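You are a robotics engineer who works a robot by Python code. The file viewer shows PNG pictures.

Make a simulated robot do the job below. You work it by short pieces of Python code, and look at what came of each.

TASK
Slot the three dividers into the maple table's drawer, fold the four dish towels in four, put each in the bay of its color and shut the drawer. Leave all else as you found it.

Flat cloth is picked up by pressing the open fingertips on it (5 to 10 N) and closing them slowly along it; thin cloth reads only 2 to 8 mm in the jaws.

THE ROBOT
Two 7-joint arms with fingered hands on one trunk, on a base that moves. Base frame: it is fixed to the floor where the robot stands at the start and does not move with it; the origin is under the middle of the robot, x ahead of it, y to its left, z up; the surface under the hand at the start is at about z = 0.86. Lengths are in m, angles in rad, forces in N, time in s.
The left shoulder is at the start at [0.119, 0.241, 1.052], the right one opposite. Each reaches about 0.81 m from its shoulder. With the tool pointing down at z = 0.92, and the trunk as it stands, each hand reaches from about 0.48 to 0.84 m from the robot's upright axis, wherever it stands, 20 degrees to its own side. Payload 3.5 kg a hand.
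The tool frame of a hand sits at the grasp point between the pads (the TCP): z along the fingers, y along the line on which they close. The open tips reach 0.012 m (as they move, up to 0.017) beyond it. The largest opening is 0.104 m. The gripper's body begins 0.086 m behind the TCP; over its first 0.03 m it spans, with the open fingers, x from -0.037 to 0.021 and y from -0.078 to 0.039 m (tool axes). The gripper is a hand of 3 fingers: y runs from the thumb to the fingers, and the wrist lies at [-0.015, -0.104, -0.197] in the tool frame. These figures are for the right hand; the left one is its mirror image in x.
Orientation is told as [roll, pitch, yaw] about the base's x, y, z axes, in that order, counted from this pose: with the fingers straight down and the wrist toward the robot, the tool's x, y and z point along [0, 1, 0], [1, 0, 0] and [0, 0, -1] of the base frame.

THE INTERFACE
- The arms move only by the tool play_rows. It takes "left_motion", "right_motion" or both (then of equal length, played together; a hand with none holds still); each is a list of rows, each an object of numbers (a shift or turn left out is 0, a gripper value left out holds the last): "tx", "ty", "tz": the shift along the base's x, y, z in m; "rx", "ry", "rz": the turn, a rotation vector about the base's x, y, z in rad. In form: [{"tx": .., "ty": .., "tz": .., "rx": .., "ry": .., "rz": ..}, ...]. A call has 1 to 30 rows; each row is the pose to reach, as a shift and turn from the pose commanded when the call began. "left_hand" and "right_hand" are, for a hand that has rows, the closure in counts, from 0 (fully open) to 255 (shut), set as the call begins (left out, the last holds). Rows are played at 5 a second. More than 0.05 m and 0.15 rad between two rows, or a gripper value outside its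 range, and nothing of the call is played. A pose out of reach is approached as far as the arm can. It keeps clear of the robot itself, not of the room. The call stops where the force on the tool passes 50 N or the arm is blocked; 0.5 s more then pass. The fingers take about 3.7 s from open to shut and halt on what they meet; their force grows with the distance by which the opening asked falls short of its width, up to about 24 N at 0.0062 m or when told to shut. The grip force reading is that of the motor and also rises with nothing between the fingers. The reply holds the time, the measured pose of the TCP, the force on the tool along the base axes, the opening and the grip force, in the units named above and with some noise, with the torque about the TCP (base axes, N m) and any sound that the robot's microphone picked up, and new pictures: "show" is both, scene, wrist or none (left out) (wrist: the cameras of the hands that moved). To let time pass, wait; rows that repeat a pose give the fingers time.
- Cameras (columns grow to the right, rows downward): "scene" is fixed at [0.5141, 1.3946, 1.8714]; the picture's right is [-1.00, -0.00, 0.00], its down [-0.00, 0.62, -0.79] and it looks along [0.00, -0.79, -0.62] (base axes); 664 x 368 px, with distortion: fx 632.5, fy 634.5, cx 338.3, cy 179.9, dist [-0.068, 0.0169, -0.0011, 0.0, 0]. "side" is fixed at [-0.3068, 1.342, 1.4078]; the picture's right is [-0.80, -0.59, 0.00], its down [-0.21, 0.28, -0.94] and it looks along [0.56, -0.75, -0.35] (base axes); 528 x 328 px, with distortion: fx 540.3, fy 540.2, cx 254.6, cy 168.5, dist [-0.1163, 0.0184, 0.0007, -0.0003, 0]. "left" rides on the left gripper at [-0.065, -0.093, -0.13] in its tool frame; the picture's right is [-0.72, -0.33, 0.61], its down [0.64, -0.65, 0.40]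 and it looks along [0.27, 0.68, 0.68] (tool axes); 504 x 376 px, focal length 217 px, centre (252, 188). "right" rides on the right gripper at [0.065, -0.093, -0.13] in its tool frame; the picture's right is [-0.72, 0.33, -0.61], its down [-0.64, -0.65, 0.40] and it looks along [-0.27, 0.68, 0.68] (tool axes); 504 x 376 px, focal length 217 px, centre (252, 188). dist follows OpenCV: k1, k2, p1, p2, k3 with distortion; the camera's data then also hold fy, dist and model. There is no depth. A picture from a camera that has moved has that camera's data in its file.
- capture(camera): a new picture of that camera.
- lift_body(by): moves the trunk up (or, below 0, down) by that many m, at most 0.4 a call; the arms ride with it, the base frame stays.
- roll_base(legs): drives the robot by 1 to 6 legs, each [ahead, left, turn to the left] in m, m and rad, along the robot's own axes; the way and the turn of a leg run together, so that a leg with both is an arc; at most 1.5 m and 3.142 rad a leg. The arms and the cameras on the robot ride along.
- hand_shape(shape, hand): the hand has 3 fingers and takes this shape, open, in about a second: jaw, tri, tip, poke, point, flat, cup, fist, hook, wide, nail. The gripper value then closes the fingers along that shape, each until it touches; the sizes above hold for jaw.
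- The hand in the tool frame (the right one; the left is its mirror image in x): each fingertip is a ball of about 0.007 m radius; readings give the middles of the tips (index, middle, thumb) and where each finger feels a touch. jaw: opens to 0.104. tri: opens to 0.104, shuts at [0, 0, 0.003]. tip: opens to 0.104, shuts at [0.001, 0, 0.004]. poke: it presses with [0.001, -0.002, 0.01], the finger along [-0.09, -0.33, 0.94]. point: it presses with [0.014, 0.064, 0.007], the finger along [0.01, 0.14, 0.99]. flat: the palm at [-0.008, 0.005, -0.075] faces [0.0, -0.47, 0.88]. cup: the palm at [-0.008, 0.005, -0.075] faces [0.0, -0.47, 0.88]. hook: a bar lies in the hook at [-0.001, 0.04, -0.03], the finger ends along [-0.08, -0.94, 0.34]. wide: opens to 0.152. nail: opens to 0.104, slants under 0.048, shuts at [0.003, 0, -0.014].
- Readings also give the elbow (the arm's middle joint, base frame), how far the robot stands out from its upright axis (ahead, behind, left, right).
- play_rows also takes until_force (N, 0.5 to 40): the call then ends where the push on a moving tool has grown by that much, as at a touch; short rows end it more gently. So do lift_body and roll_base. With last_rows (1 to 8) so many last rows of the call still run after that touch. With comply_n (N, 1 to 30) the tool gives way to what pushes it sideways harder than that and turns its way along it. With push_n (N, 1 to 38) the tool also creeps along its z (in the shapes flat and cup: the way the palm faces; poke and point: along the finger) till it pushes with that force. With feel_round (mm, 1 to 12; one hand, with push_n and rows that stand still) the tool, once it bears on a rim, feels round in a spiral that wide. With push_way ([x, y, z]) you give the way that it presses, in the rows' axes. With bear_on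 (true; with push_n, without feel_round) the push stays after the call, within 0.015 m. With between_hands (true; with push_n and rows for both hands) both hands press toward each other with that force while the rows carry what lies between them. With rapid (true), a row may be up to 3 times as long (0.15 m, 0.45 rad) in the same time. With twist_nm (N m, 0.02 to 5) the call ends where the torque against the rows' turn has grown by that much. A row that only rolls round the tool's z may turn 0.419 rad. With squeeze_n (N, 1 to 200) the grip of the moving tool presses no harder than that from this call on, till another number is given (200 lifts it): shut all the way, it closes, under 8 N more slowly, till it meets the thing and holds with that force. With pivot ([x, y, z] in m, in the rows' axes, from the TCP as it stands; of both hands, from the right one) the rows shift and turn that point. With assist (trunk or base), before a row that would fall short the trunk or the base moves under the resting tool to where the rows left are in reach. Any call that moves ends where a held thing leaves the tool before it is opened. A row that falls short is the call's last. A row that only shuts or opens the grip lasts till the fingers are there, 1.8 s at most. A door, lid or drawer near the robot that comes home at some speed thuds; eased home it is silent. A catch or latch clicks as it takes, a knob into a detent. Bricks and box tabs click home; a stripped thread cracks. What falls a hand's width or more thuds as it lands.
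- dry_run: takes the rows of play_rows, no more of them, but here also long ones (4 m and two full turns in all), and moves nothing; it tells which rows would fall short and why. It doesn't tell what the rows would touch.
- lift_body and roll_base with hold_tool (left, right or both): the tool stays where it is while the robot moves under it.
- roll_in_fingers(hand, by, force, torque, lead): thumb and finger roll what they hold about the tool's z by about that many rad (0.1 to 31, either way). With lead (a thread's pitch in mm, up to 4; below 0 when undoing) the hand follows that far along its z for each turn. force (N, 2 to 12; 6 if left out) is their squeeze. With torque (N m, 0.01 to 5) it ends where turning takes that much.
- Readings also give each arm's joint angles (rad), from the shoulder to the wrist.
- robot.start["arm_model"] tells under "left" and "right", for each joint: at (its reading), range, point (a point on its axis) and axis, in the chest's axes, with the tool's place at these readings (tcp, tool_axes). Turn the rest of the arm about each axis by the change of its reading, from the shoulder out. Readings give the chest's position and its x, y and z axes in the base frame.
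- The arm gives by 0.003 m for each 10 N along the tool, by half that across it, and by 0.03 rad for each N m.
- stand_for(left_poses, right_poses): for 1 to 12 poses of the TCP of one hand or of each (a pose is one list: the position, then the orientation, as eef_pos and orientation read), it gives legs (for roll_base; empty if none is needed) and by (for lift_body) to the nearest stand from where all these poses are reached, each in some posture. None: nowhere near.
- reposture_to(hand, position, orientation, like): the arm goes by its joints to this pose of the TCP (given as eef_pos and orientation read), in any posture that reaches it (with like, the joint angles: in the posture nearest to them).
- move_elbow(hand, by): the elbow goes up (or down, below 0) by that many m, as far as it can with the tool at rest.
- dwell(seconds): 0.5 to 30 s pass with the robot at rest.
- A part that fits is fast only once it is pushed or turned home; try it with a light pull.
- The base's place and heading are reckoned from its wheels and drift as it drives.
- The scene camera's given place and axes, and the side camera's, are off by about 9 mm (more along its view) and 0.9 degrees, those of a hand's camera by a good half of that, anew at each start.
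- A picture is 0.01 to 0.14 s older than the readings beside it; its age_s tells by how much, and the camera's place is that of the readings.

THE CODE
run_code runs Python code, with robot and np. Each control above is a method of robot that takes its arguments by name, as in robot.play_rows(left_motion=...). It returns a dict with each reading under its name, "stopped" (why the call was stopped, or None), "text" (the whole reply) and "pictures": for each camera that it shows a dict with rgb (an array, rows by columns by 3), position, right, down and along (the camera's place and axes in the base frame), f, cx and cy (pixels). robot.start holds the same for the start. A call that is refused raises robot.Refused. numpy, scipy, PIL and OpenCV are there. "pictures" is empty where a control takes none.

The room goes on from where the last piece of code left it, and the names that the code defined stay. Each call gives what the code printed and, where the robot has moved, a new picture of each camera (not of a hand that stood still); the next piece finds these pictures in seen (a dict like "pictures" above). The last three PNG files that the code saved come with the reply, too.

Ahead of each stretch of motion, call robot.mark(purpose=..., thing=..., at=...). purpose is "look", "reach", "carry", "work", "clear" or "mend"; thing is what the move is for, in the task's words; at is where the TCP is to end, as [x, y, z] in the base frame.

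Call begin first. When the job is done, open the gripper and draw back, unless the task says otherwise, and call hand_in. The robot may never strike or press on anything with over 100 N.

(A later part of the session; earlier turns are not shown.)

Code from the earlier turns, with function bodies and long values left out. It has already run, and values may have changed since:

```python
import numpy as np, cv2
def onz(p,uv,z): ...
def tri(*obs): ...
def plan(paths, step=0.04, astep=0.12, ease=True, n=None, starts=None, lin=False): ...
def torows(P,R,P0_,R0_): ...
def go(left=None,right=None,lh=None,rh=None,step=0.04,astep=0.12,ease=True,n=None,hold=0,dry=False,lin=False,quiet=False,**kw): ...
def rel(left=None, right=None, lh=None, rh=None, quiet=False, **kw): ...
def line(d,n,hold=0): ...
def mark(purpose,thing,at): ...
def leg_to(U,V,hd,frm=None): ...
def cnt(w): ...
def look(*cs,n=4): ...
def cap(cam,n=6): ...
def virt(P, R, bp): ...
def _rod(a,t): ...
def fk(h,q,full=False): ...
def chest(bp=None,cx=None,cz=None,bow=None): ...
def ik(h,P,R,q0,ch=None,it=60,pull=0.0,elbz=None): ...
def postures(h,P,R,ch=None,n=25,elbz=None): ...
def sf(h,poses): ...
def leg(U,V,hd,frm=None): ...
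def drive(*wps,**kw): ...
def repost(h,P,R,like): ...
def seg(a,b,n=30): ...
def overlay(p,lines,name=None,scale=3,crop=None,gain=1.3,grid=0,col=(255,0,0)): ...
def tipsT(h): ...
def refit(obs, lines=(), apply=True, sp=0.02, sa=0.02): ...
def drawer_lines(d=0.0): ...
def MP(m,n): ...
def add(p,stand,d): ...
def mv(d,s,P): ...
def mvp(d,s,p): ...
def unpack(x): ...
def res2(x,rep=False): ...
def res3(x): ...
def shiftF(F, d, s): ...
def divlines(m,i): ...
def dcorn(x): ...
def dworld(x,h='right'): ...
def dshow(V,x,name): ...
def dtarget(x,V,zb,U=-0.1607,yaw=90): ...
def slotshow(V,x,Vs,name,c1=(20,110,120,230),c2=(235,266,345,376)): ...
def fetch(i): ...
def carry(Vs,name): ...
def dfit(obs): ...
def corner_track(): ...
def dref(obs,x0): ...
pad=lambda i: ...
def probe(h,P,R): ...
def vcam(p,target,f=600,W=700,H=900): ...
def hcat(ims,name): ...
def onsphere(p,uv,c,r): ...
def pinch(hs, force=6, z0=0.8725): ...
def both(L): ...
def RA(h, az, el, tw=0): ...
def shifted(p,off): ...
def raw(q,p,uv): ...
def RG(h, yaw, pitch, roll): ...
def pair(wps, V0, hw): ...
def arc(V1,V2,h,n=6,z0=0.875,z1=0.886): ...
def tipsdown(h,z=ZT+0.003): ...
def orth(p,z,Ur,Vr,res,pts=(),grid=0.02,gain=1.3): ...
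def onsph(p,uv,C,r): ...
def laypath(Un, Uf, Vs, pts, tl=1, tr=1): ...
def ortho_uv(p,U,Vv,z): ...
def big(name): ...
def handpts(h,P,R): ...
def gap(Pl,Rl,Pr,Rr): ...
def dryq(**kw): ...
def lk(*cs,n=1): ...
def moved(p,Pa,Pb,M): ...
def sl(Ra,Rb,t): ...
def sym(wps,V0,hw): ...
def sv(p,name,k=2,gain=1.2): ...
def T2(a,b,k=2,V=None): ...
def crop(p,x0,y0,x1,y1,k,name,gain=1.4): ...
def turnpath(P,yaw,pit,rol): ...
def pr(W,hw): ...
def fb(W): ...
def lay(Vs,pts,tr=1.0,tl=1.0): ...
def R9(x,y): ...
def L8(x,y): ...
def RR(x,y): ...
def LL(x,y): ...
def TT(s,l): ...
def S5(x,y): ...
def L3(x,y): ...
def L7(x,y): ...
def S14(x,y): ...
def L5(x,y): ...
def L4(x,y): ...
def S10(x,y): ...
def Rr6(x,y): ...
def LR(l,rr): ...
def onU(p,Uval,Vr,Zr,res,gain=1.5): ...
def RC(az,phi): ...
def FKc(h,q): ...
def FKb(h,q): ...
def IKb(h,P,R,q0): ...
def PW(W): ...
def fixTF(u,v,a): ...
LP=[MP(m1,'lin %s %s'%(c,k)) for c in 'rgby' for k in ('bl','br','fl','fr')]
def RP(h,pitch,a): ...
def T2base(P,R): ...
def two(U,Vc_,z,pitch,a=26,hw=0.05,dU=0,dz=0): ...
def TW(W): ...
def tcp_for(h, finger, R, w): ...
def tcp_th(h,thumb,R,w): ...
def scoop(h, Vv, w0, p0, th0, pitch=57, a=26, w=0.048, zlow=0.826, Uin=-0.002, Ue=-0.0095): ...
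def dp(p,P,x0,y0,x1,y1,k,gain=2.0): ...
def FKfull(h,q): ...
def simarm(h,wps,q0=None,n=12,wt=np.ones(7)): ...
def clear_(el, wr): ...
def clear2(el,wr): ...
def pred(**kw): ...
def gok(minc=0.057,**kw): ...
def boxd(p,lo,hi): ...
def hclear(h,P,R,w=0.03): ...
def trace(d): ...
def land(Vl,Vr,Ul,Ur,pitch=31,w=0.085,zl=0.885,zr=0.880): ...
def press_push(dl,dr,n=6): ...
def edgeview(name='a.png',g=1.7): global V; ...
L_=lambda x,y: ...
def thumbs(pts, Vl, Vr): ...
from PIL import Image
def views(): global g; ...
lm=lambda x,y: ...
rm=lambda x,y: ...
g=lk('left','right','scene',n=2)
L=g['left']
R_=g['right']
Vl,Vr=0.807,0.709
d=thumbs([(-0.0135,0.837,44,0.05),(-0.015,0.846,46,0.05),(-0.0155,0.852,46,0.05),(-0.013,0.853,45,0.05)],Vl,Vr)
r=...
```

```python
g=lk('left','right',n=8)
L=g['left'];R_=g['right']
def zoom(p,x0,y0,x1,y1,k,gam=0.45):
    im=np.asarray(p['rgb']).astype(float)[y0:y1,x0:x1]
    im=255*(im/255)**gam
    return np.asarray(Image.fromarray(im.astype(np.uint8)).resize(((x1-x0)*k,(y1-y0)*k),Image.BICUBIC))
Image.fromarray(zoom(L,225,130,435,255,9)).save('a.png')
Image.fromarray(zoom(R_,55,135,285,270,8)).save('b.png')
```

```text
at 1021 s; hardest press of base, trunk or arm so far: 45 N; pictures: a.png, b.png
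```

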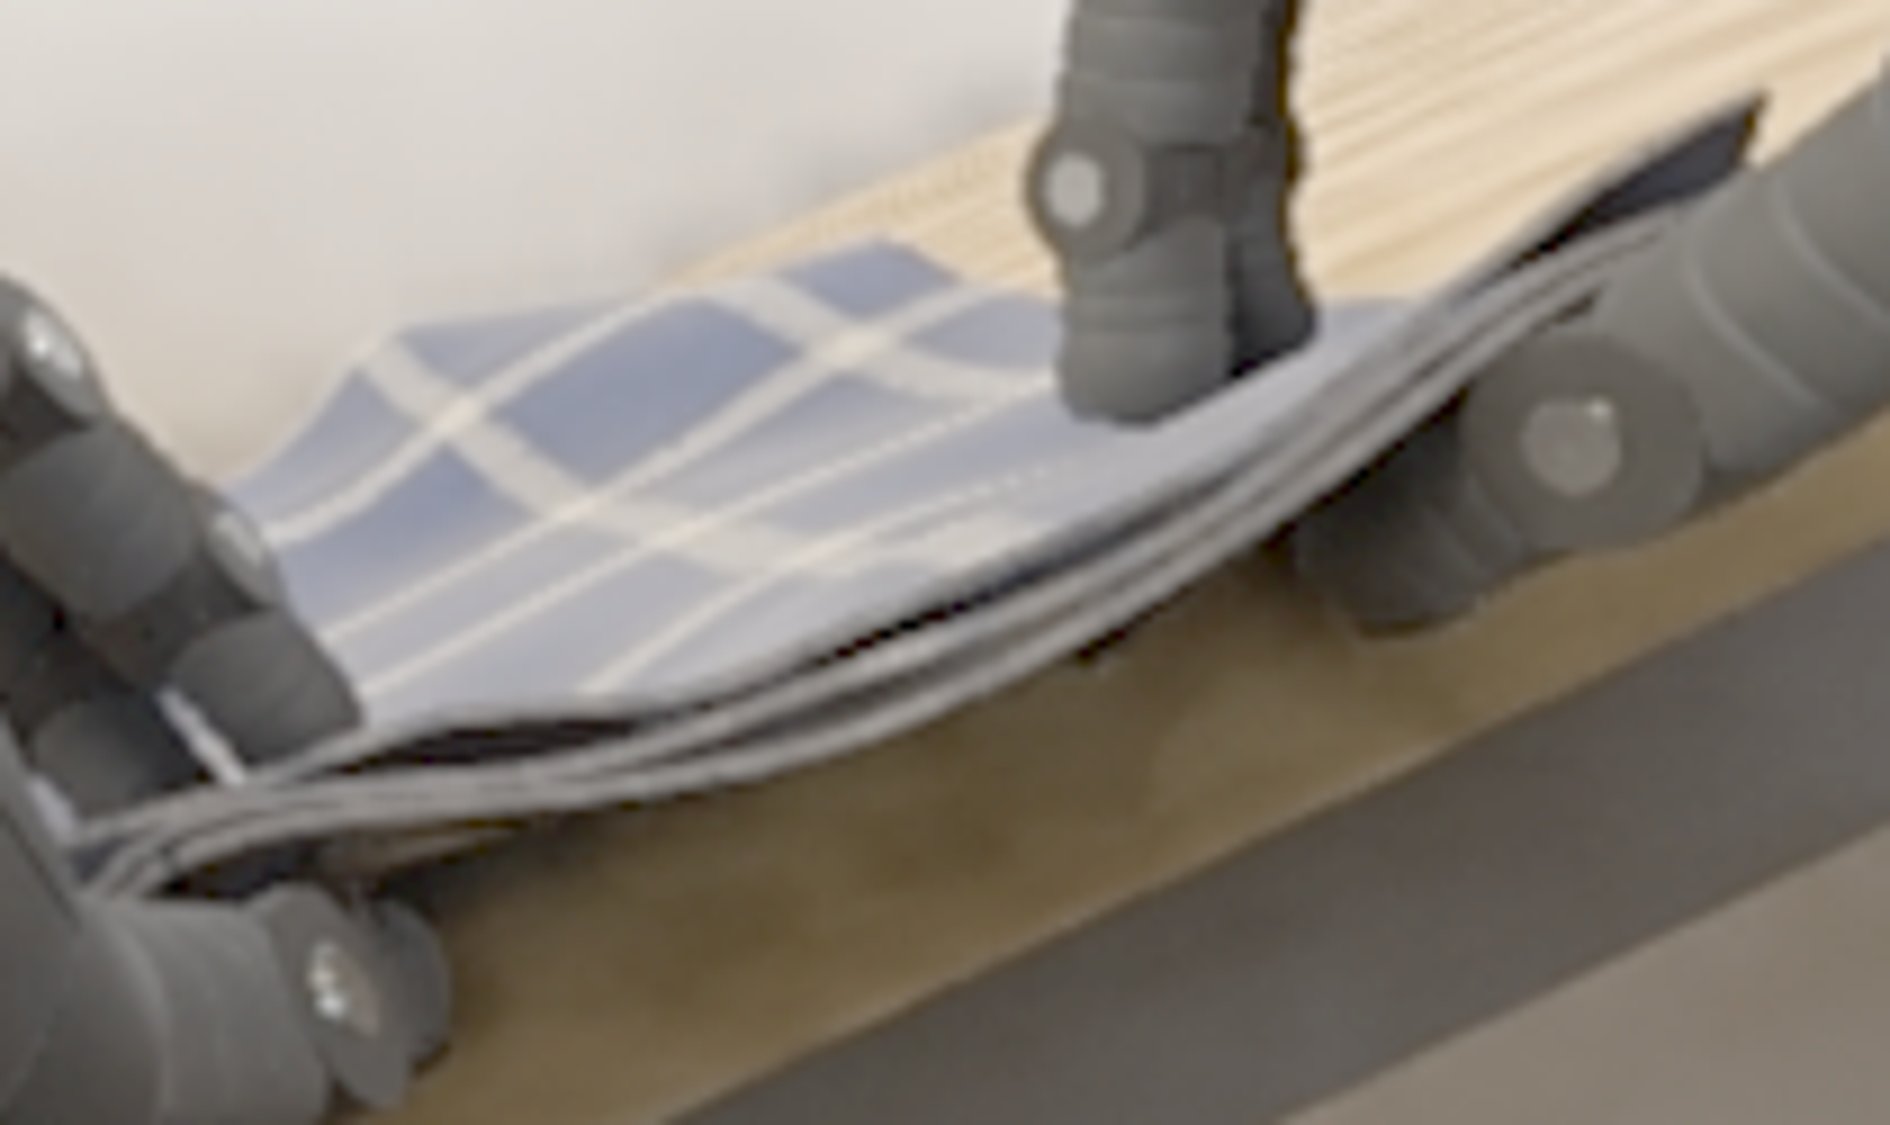

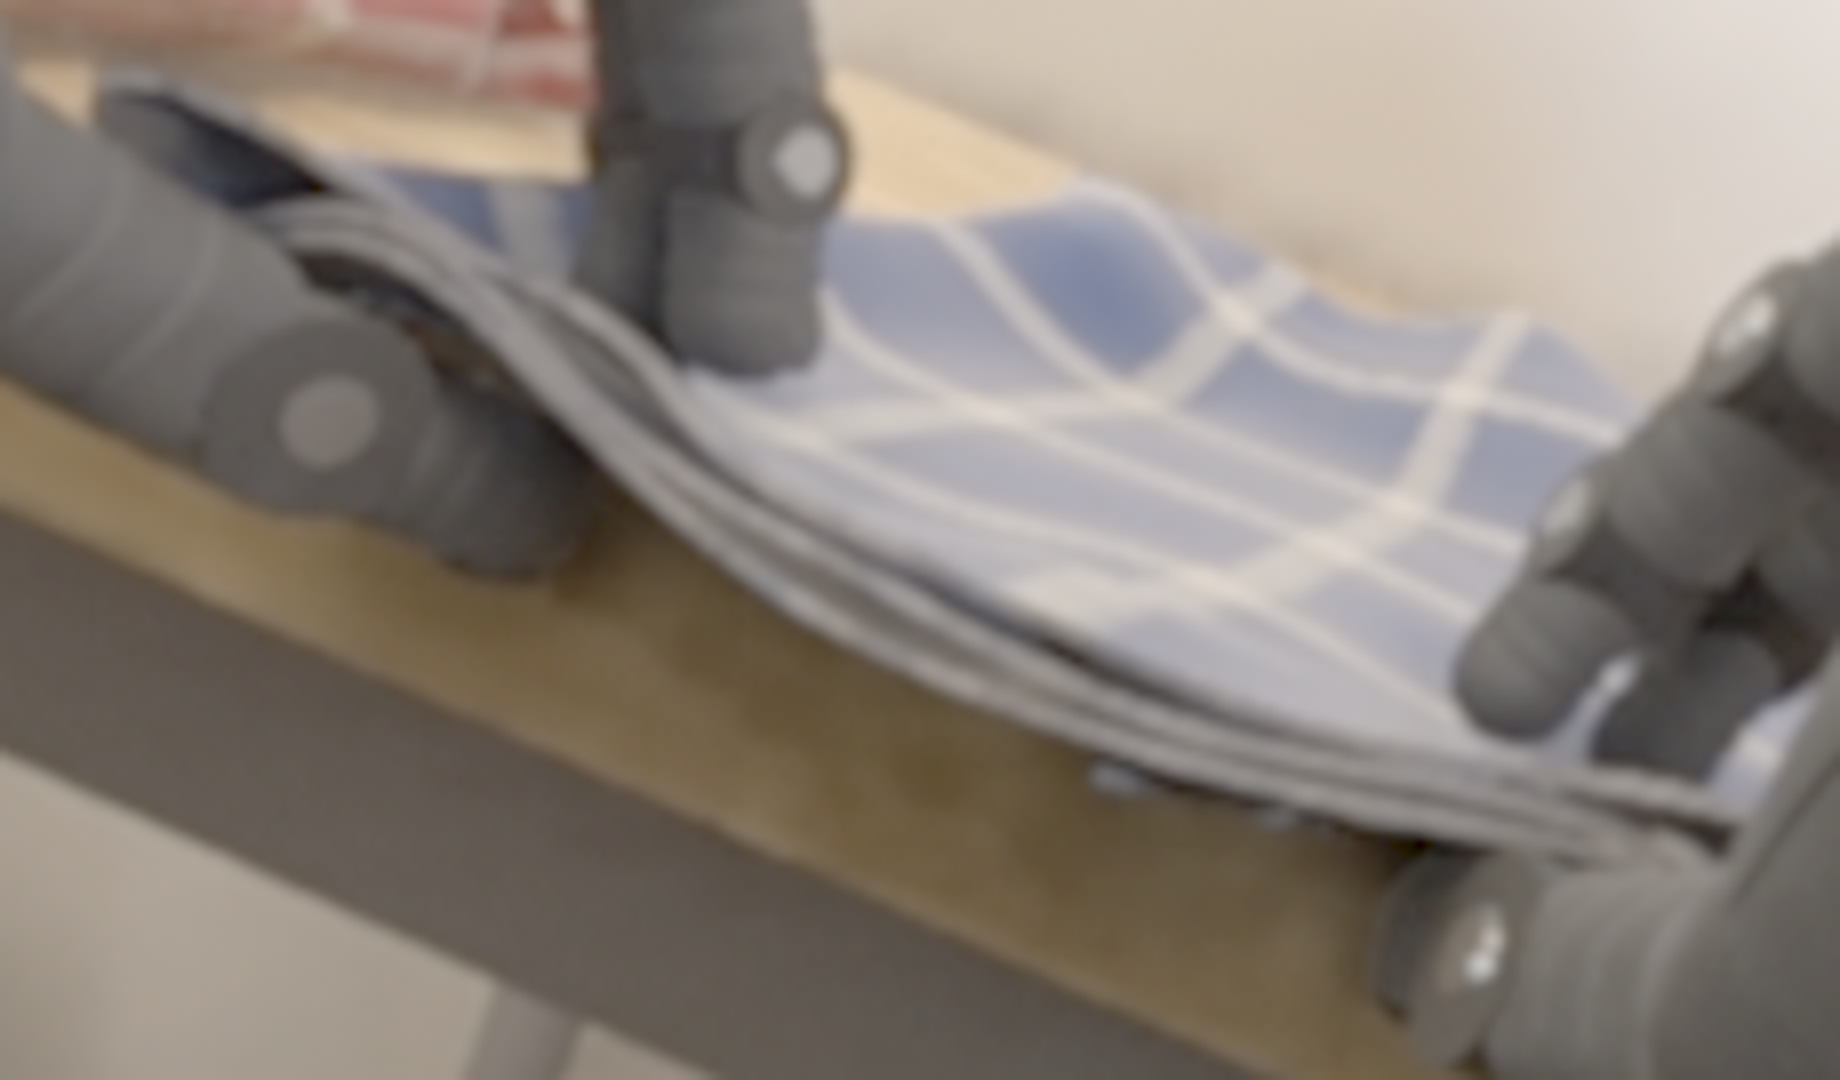

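```python
mark('carry','blue dish towel',(-0.008,0.758,0.92))
r=gok(**thumbs([(-0.013,0.8615,42,0)],Vl,Vr),lh=255,rh=255,n=7,quiet=True); print(r['stopped'])
Vc=(Vl+Vr)/2; hw=(Vl-Vr)/2+0.001
r=gok(**TW([(-0.008,Vc,0.885,44,26,hw),(-0.008,Vc,0.92,48,26,hw)]),step=0.02)
g=lk('left','right',n=4)
L=g['left'];R_=g['right']
Image.fromarray(zoom(L,200,90,470,330,6,0.55)).save('a.png')
Image.fromarray(zoom(R_,30,100,310,340,6,0.55)).save('b.png')
```

```text
None
pred {'left': (np.float64(0.211), [-0.39, 1.12, 0.96], [1.5, 0.59, -1.36, 1.58, -0.22, -0.61, 1.8]), 'right': (np.float64(0.075), [-0.39, 0.41, 0.9], [1.26, 0.37, -0.99, 1.52, -0.13, -0.61, 1.34])}
t=1025.6 stopped=None base [-0.76   0.742 -0.56 ] chest z 1.0546
  left [-0.0076  0.8075  0.9193] [  0.6  48.  -26.5] F [-0.1 -0.  -0.1] w 0.0107 gf 11.2 elb [-0.39  1.12  0.96] q [1.5, 0.59, -1.37, 1.58, -0.23, -0.61, 1.83]
  right [-0.008   0.708   0.9167] [ 0.4 47.5 26.1] F [-1.2  0.4 -4.2] w 0.0021 gf 24.1 elb [-0.39  0.41  0.9 ] q [1.27, 0.38, -1.0, 1.52, -0.12, -0.6, 1.36]
  | left joints allow a turn about the tool's z of: [5.585, -2.967]
  | right joints allow a turn about the tool's z of: [2.967, -2.269]
  | hardest press of base, trunk or arm so far: 45 N
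  | stops so far: 1
at 1026 s; hardest press of base, trunk or arm so far: 45 N; pictures: scene, right, left, side, a.png, b.png
```

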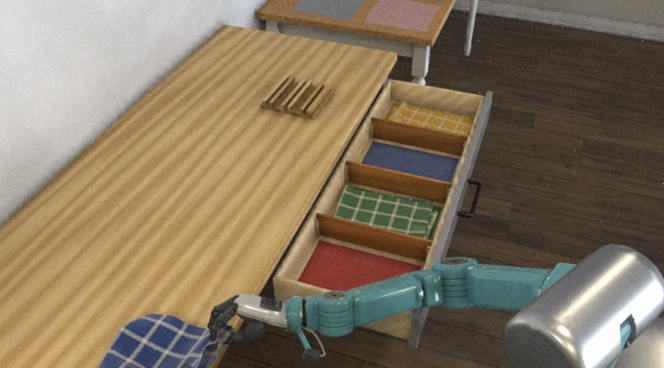

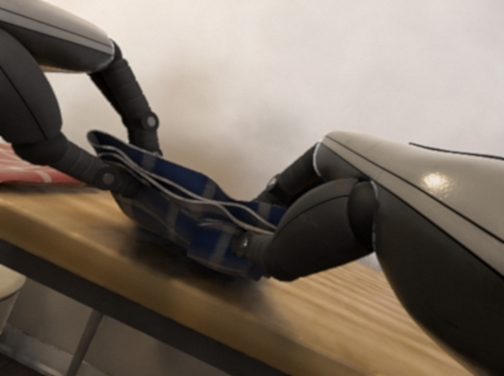

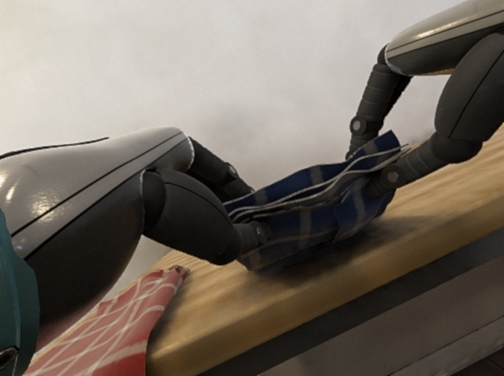

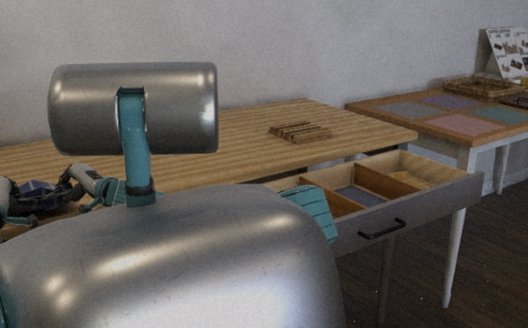

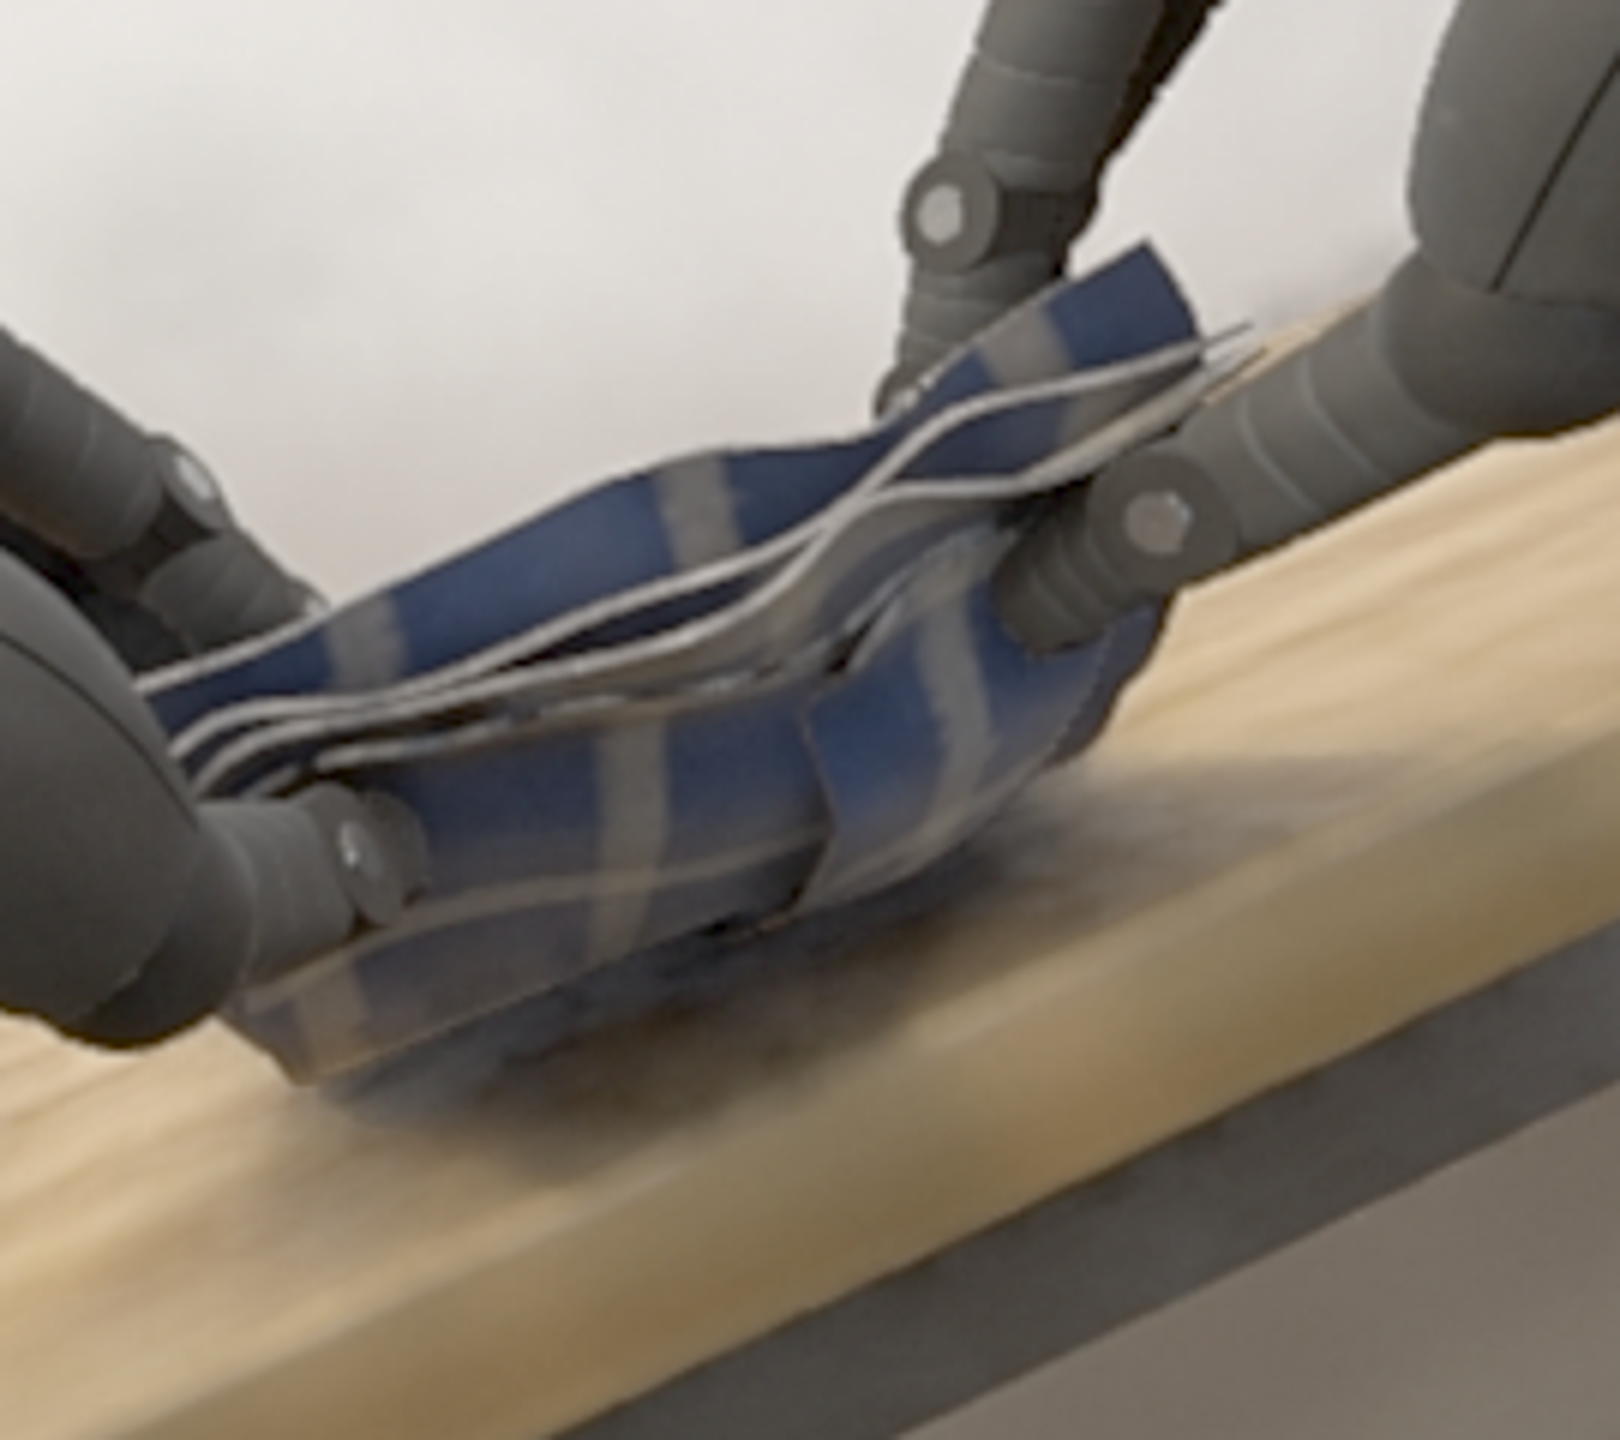

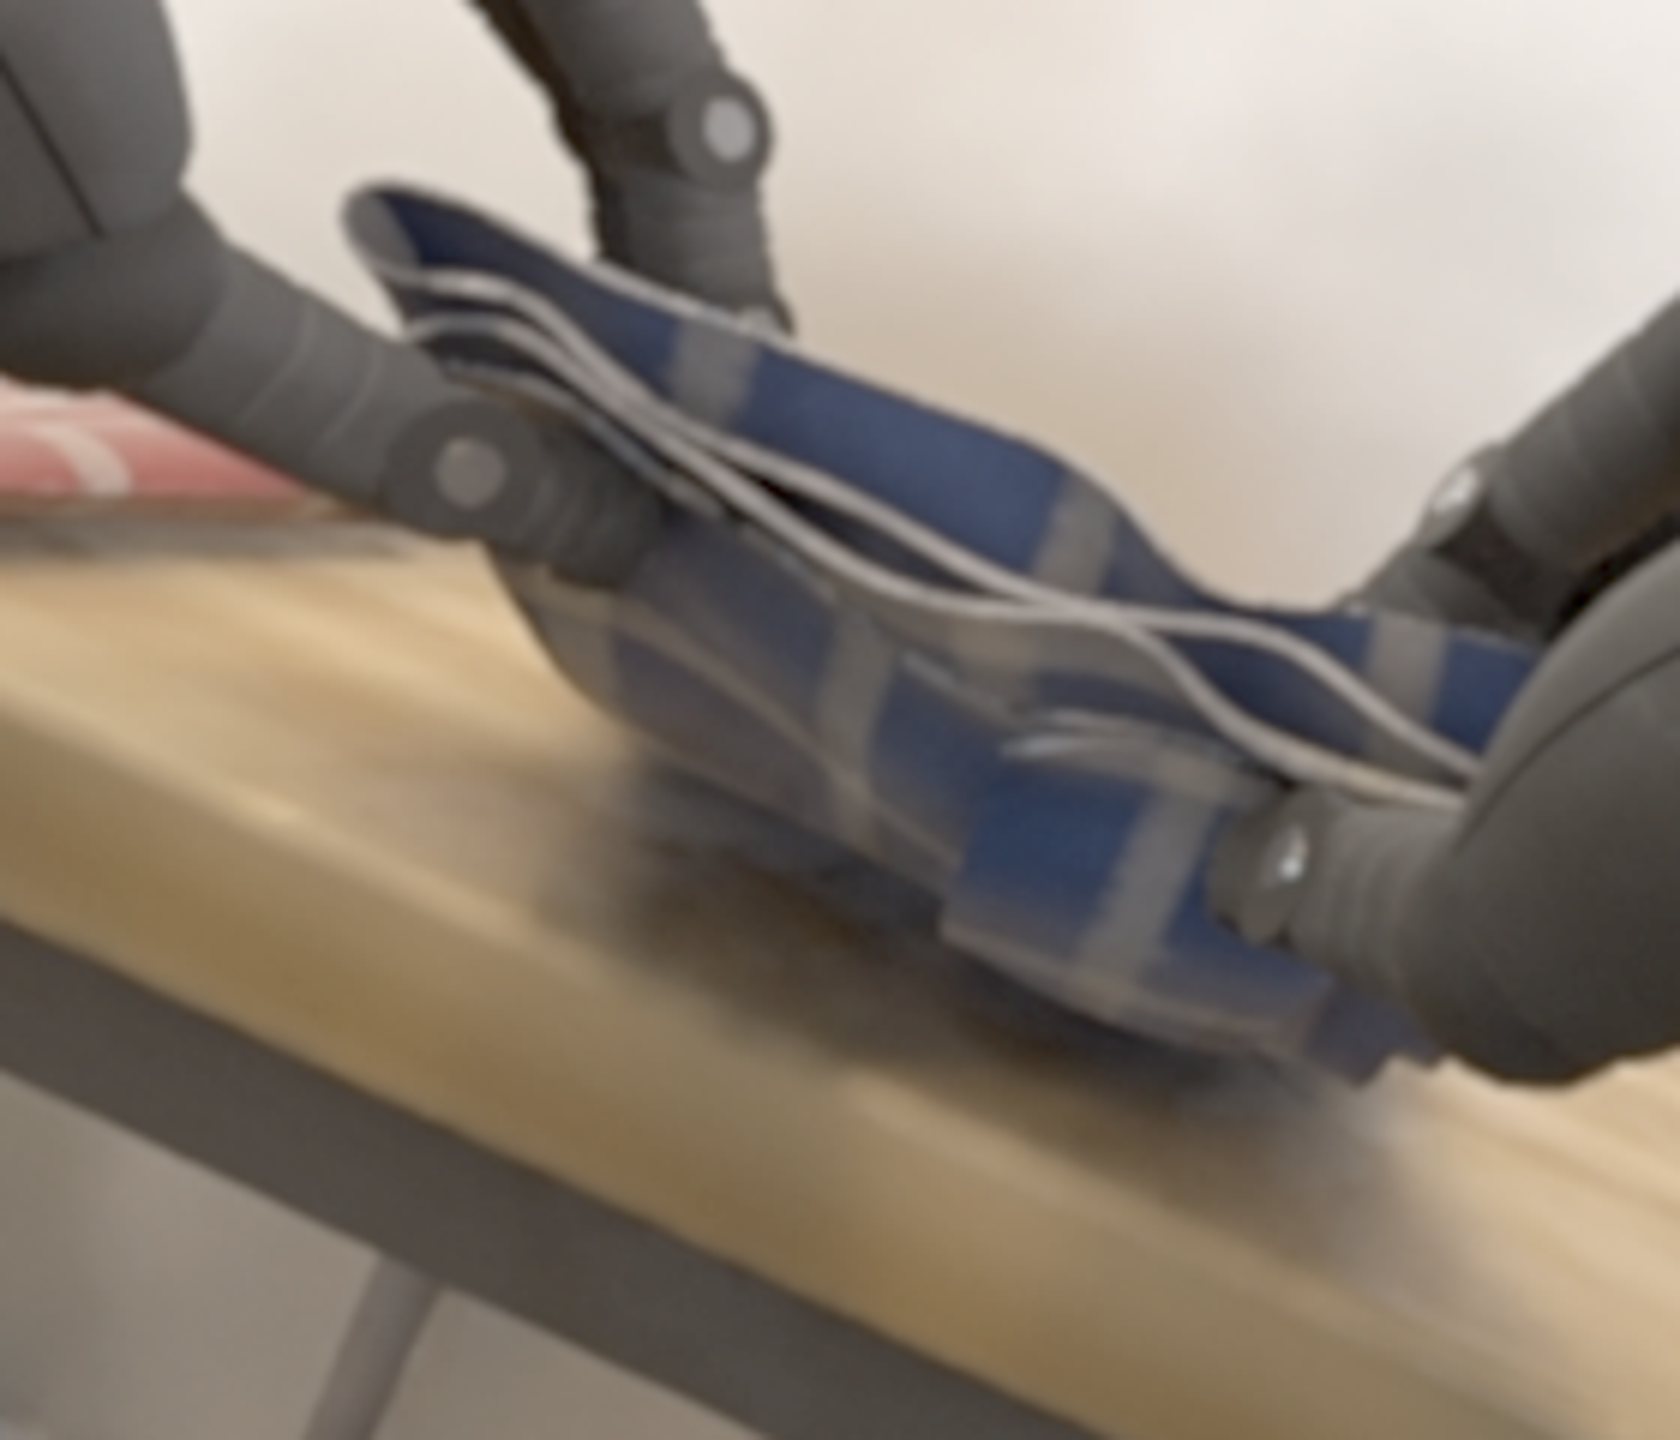

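```python
mark('carry','blue dish towel',(0.012,Vc,1.085))
r=gok(**TW([(-0.003,Vc,0.99,50,26,hw),(0.012,Vc,1.09,52,26,hw)]),step=0.03)
g=lk('left','right','scene','side',n=4)
L=g['left'];R_=g['right']
hcat([zoom(L,200,100,504,376,3,0.55),zoom(R_,0,100,304,376,3,0.55)],'a.png')
hcat([zoom(g['scene'],100,200,300,368,5,0.7),zoom(g['side'],0,60,160,228,5,0.6)],'b.png')
```

```text
pred {'left': (np.float64(0.229), [-0.37, 1.12, 1.07], [1.91, 0.57, -1.44, 1.51, 0.21, -0.61, 1.61]), 'right': (np.float64(0.091), [-0.35, 0.41, 1.0], [1.65, 0.36, -1.03, 1.45, 0.22, -0.72, 1.2])}
t=1027.5 stopped=None base [-0.76   0.742 -0.56 ] chest z 1.0548
  left [0.0116 0.8081 1.0898] [ -0.2  51.7 -26.1] F [-0.5 -0.5 -0.4] w 0.0092 gf 11.0 elb [-0.37  1.12  1.07] q [1.92, 0.57, -1.45, 1.51, 0.22, -0.6, 1.61]
  right [0.013  0.7074 1.0905] [-0.5 52.1 26.3] F [-2.2  0.7 -4.2] w 0.0 gf 23.6 elb [-0.35  0.41  1.  ] q [1.63, 0.35, -1.01, 1.45, 0.22, -0.72, 1.19]
  | left joints allow a turn about the tool's z of: [1.571, -2.269]
  | right joints allow a turn about the tool's z of: [2.094, -1.571]
  | hardest press of base, trunk or arm so far: 45 N
  | stops so far: 1
at 1028 s; hardest press of base, trunk or arm so far: 45 N; pictures: scene, right, left, side, a.png, b.png
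```

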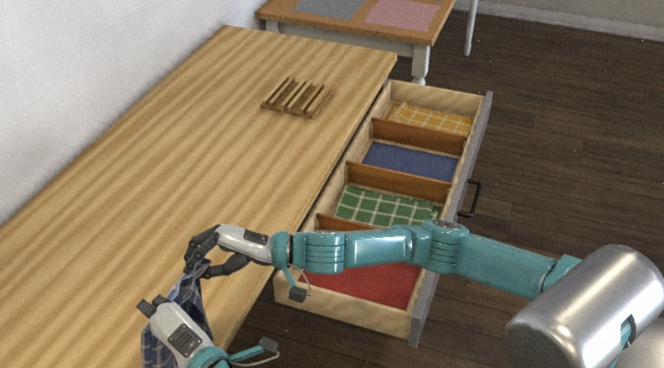

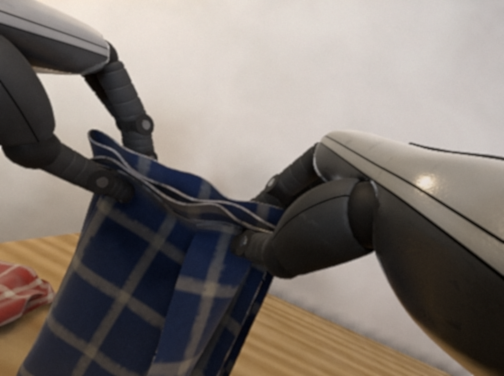

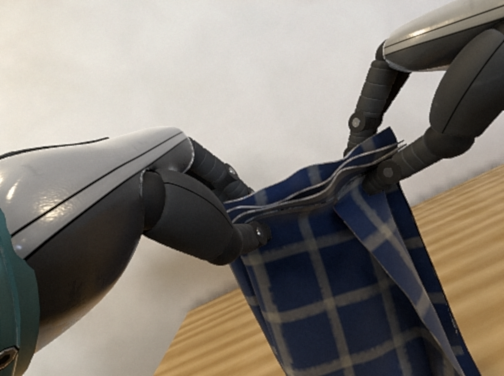

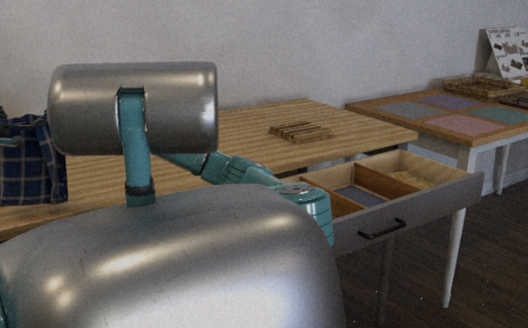

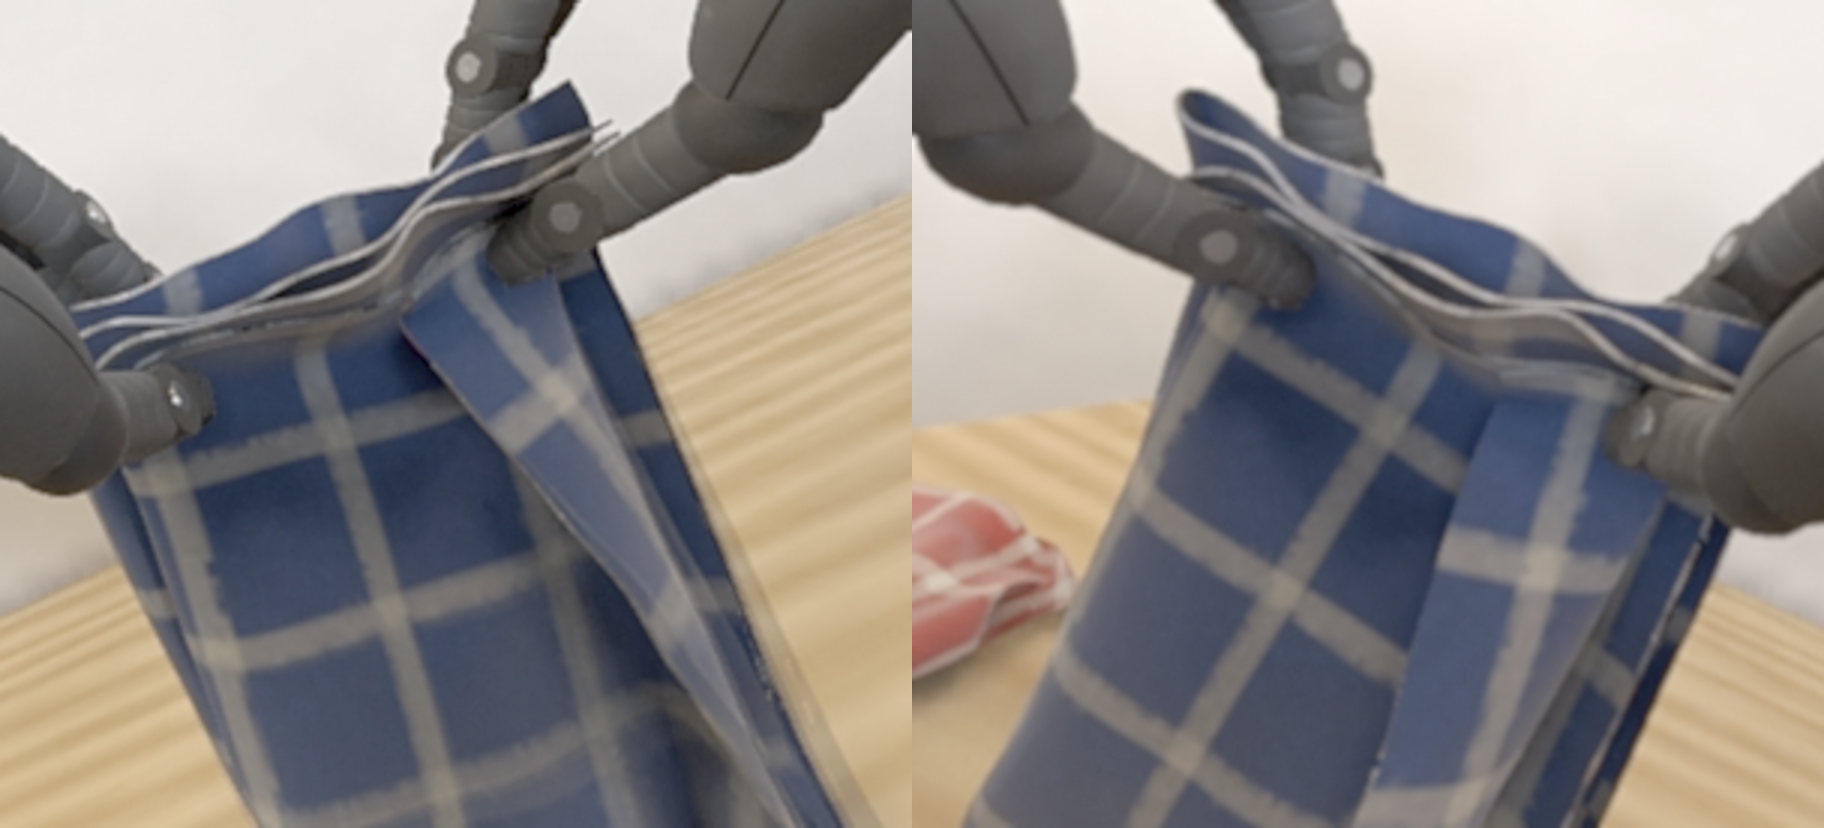

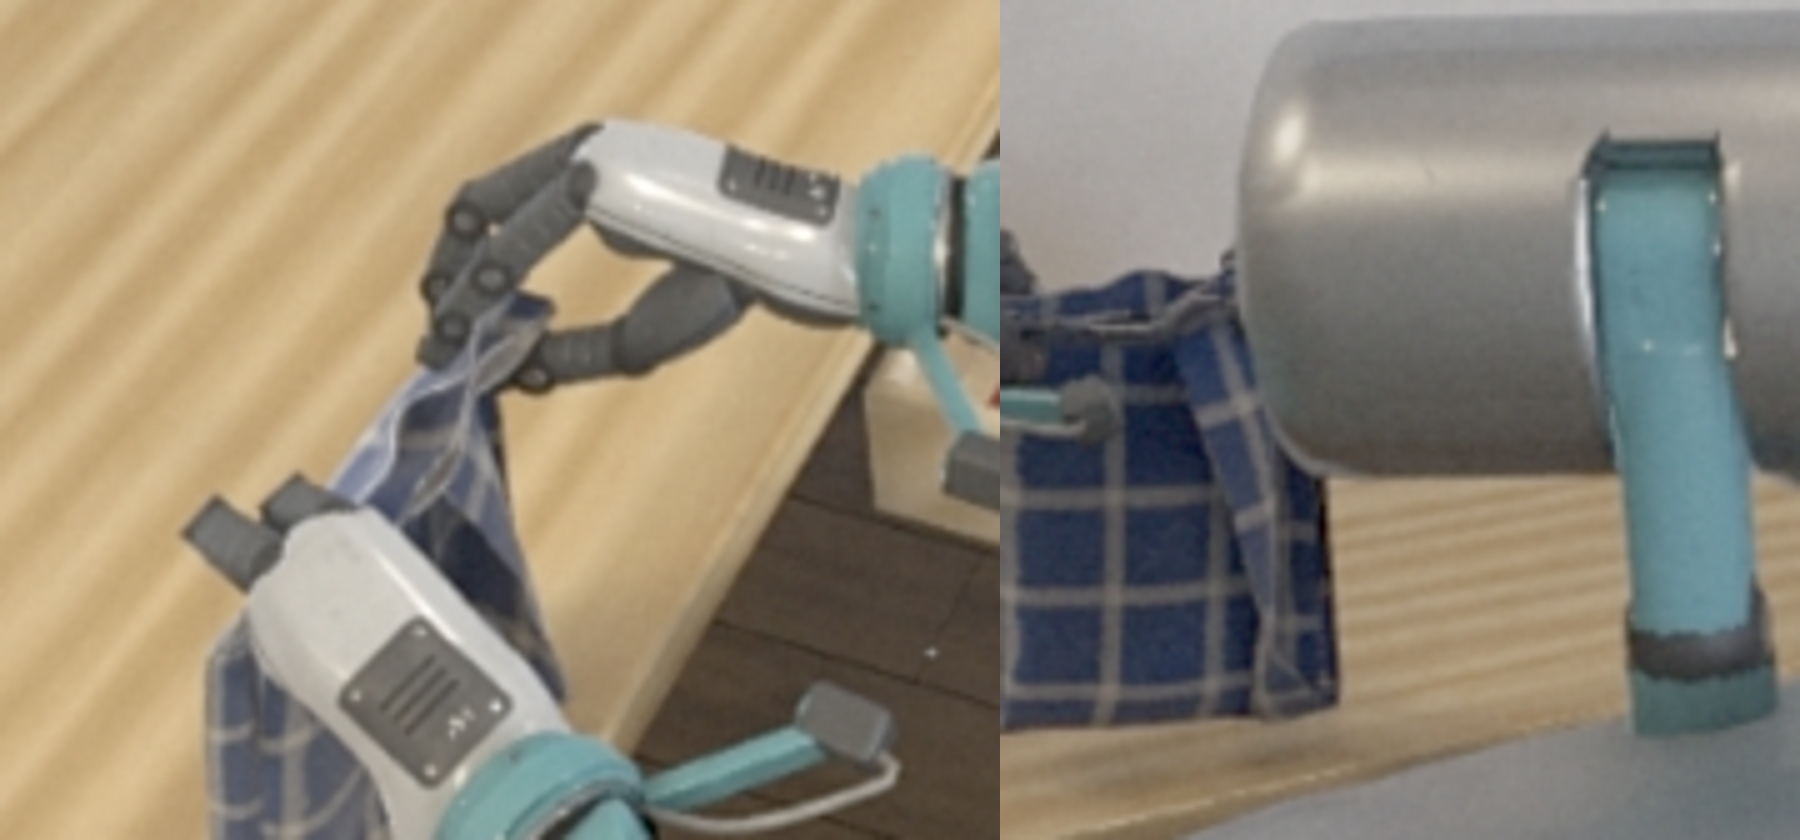

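```python
hcat([onU(L,0.005,(0.62,0.90),(0.85,1.14),0.00045,gain=2.2),onU(R_,0.005,(0.62,0.90),(0.85,1.14),0.00045,gain=2.0),onU(g['side'],0.015,(0.62,0.90),(0.85,1.14),0.00045,gain=2.6)],'a.png')
lm3=lambda x,y:(200+x/3,100+y/3)
rm3=lambda x,y:((x-912)/3,100+y/3)
print('flap corner',tri((L,lm3(403,320)),(R_,rm3(1495,398))))
print('flap cross',tri((L,lm3(557,390)),(R_,rm3(1535,565))))
print('s2 cross a',tri((L,lm3(335,430)),(R_,rm3(1388,428))))
print('s2 cross b',tri((L,lm3(388,608)),(R_,rm3(1280,595))))
print('s2 cross c',tri((L,lm3(440,778)),(R_,rm3(1190,755))))
```

```text
flap corner (array([0.014 , 0.7443, 1.0757]), [1.5, 1.6])
flap cross (array([0.0076, 0.718 , 1.045 ]), [0.9, 1.0])
s2 cross a (array([0.0278, 0.7707, 1.0538]), [1.0, 1.1])
s2 cross b (array([0.0269, 0.7779, 1.0041]), [1.5, 1.6])
s2 cross c (array([0.0316, 0.7834, 0.9553]), [1.3, 1.4])
at 1028 s; hardest press of base, trunk or arm so far: 45 N; pictures: a.png
```

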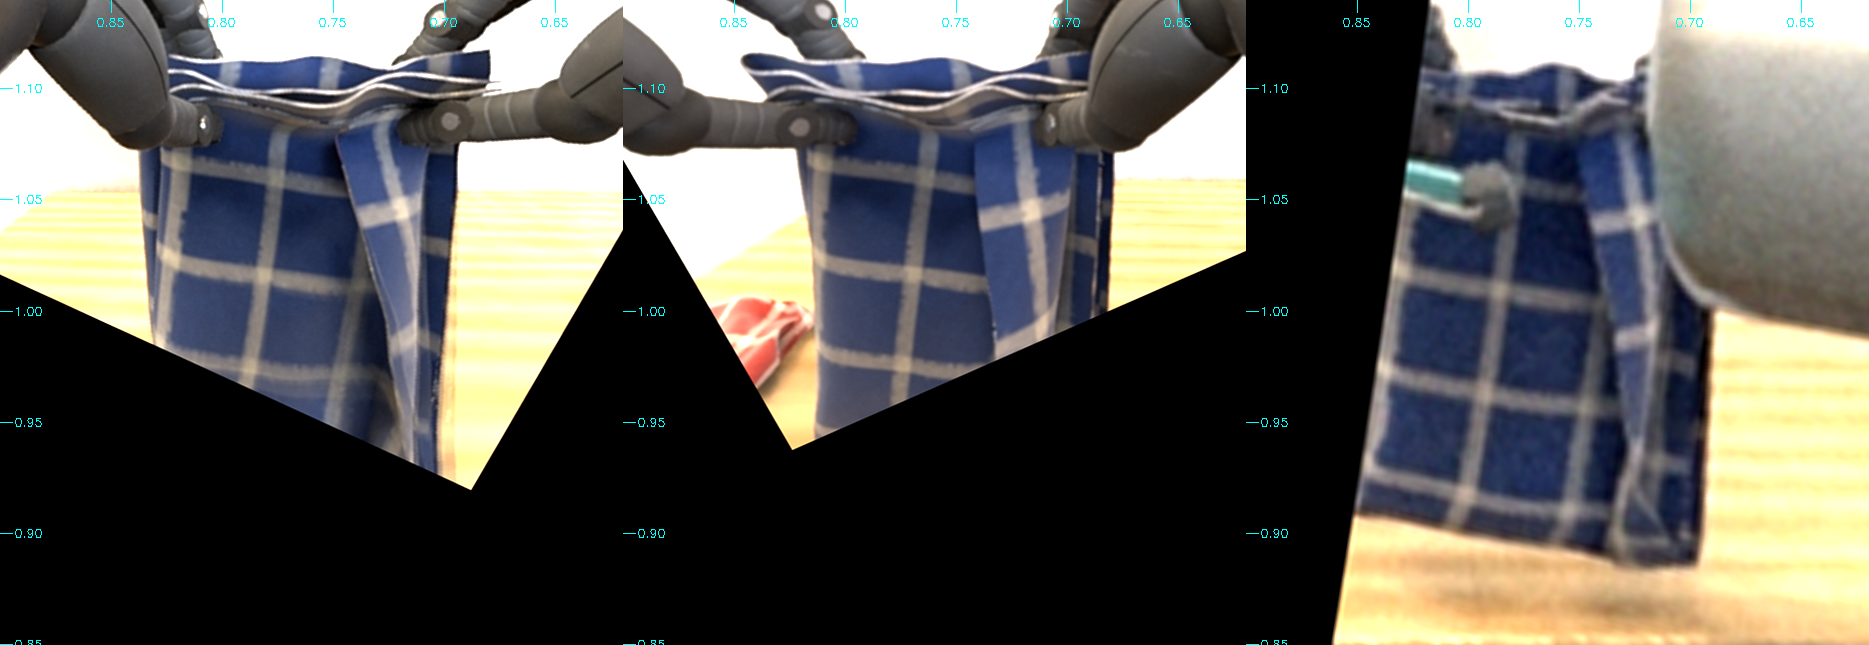

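```python
mark('carry','blue dish towel',(-0.09,-0.105,1.09))
r=drive((-0.86,-0.118,0))
Vc=-0.106
d=TW([(-0.17,Vc,1.07,40,26,hw),(-0.26,Vc,1.035,26,25,hw)])
print(dryq(**d)); print(pred(**d))
```

```text
t=1033.0 stopped=None base [-0.854 -0.119  0.585] chest z 1.0549
  left [-0.0833 -0.0381  1.0897] [  0.6  51.7 -26.1] F [-0.1 -0.3 -0.2] w 0.0082 gf 10.8 elb [-0.47  0.26  1.07] q [1.91, 0.57, -1.45, 1.51, 0.22, -0.6, 1.61]
  right [-0.0814 -0.1387  1.0901] [ 0.1 52.1 26.3] F [-1.4  0.5 -4.5] w 0.0 gf 24.1 elb [-0.44 -0.44  1.  ] q [1.63, 0.35, -1.01, 1.45, 0.21, -0.72, 1.19]
  | hardest press of base, trunk or arm so far: 45 N
  | stops so far: 1
every row is in reach
{'left': (np.float64(0.27), [-0.5, 0.31, 1.1], [2.07, 0.74, -1.48, 2.13, 0.77, -1.13, 1.66]), 'right': (np.float64(0.204), [-0.47, -0.49, 1.0], [1.63, 0.55, -0.96, 2.12, 0.64, -1.44, 1.36])}
at 1033 s; hardest press of base, trunk or arm so far: 45 N; pictures: scene, right, left, side
```

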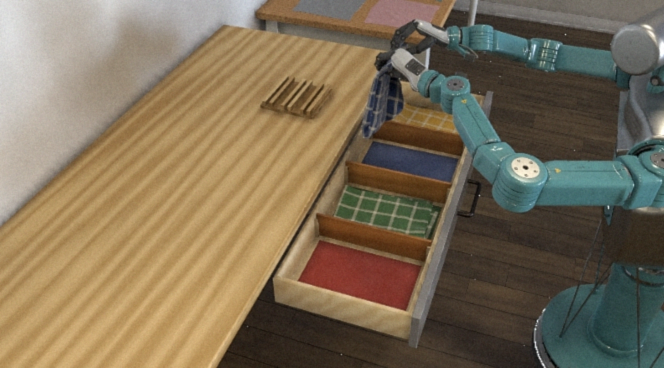

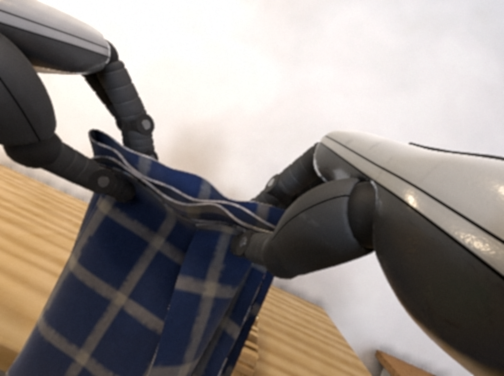

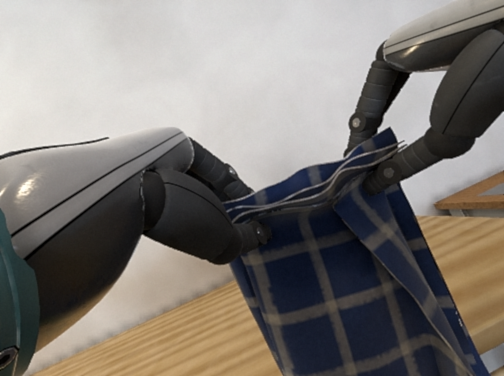

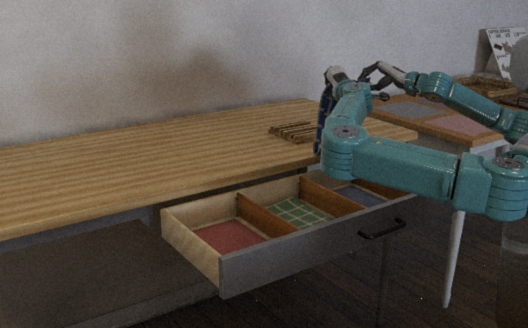

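```python
mark('carry','blue dish towel',(-0.27,Vc,1.025))
d=TW([(-0.18,Vc,1.07,40,26,hw),(-0.27,Vc,1.025,24,25,hw)])
r=gok(**d)
g=lk('left','right','scene','side',n=3)
L=g['left'];R_=g['right']
DP=[np.array([u,v,0.808]) for v in (-0.228,0,0.228) for u in (-0.012,-0.1,-0.2,-0.309)]+[np.array([0,v,0.859]) for v in (-0.557,-0.3,0,0.3)]
hcat([dp(L,DP+LP,120,100,504,376,2.5,gain=1.7) if False else dp(L,DP+LP,184,100,504,376,3,gain=1.7),dp(R_,DP+LP,0,100,320,376,3,gain=1.7)],'a.png')
Image.fromarray(zoom(g['scene'],320,20,580,240,5,0.8)).save('b.png')
```

```text
pred {'left': (np.float64(0.27), [-0.5, 0.31, 1.1], [2.06, 0.75, -1.48, 2.16, 0.79, -1.15, 1.67]), 'right': (np.float64(0.203), [-0.47, -0.49, 1.0], [1.61, 0.55, -0.96, 2.15, 0.65, -1.47, 1.38])}
t=1035.7 stopped=None base [-0.854 -0.12   0.471] chest z 1.0564
  left [-0.2701 -0.0565  1.0259] [ -0.2  24.1 -24.9] F [-0.2  0.3  0.3] w 0.0021 gf 10.2 elb [-0.5   0.31  1.1 ] q [2.06, 0.75, -1.48, 2.16, 0.79, -1.15, 1.66]
  right [-0.2698 -0.1568  1.0249] [ 0.2 24.2 25.1] F [ 0.1  0.4 -2.4] w 0.0 gf 24.0 elb [-0.47 -0.49  1.  ] q [1.6, 0.56, -0.95, 2.15, 0.65, -1.46, 1.37]
  | left joints allow a turn about the tool's z of: [0.698, -1.745]
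  | right joints allow a turn about the tool's z of: [1.745, -4.014]
  | hardest press of base, trunk or arm so far: 45 N
  | stops so far: 1
at 1037 s; hardest press of base, trunk or arm so far: 45 N; pictures: scene, right, left, side, a.png, b.png
```

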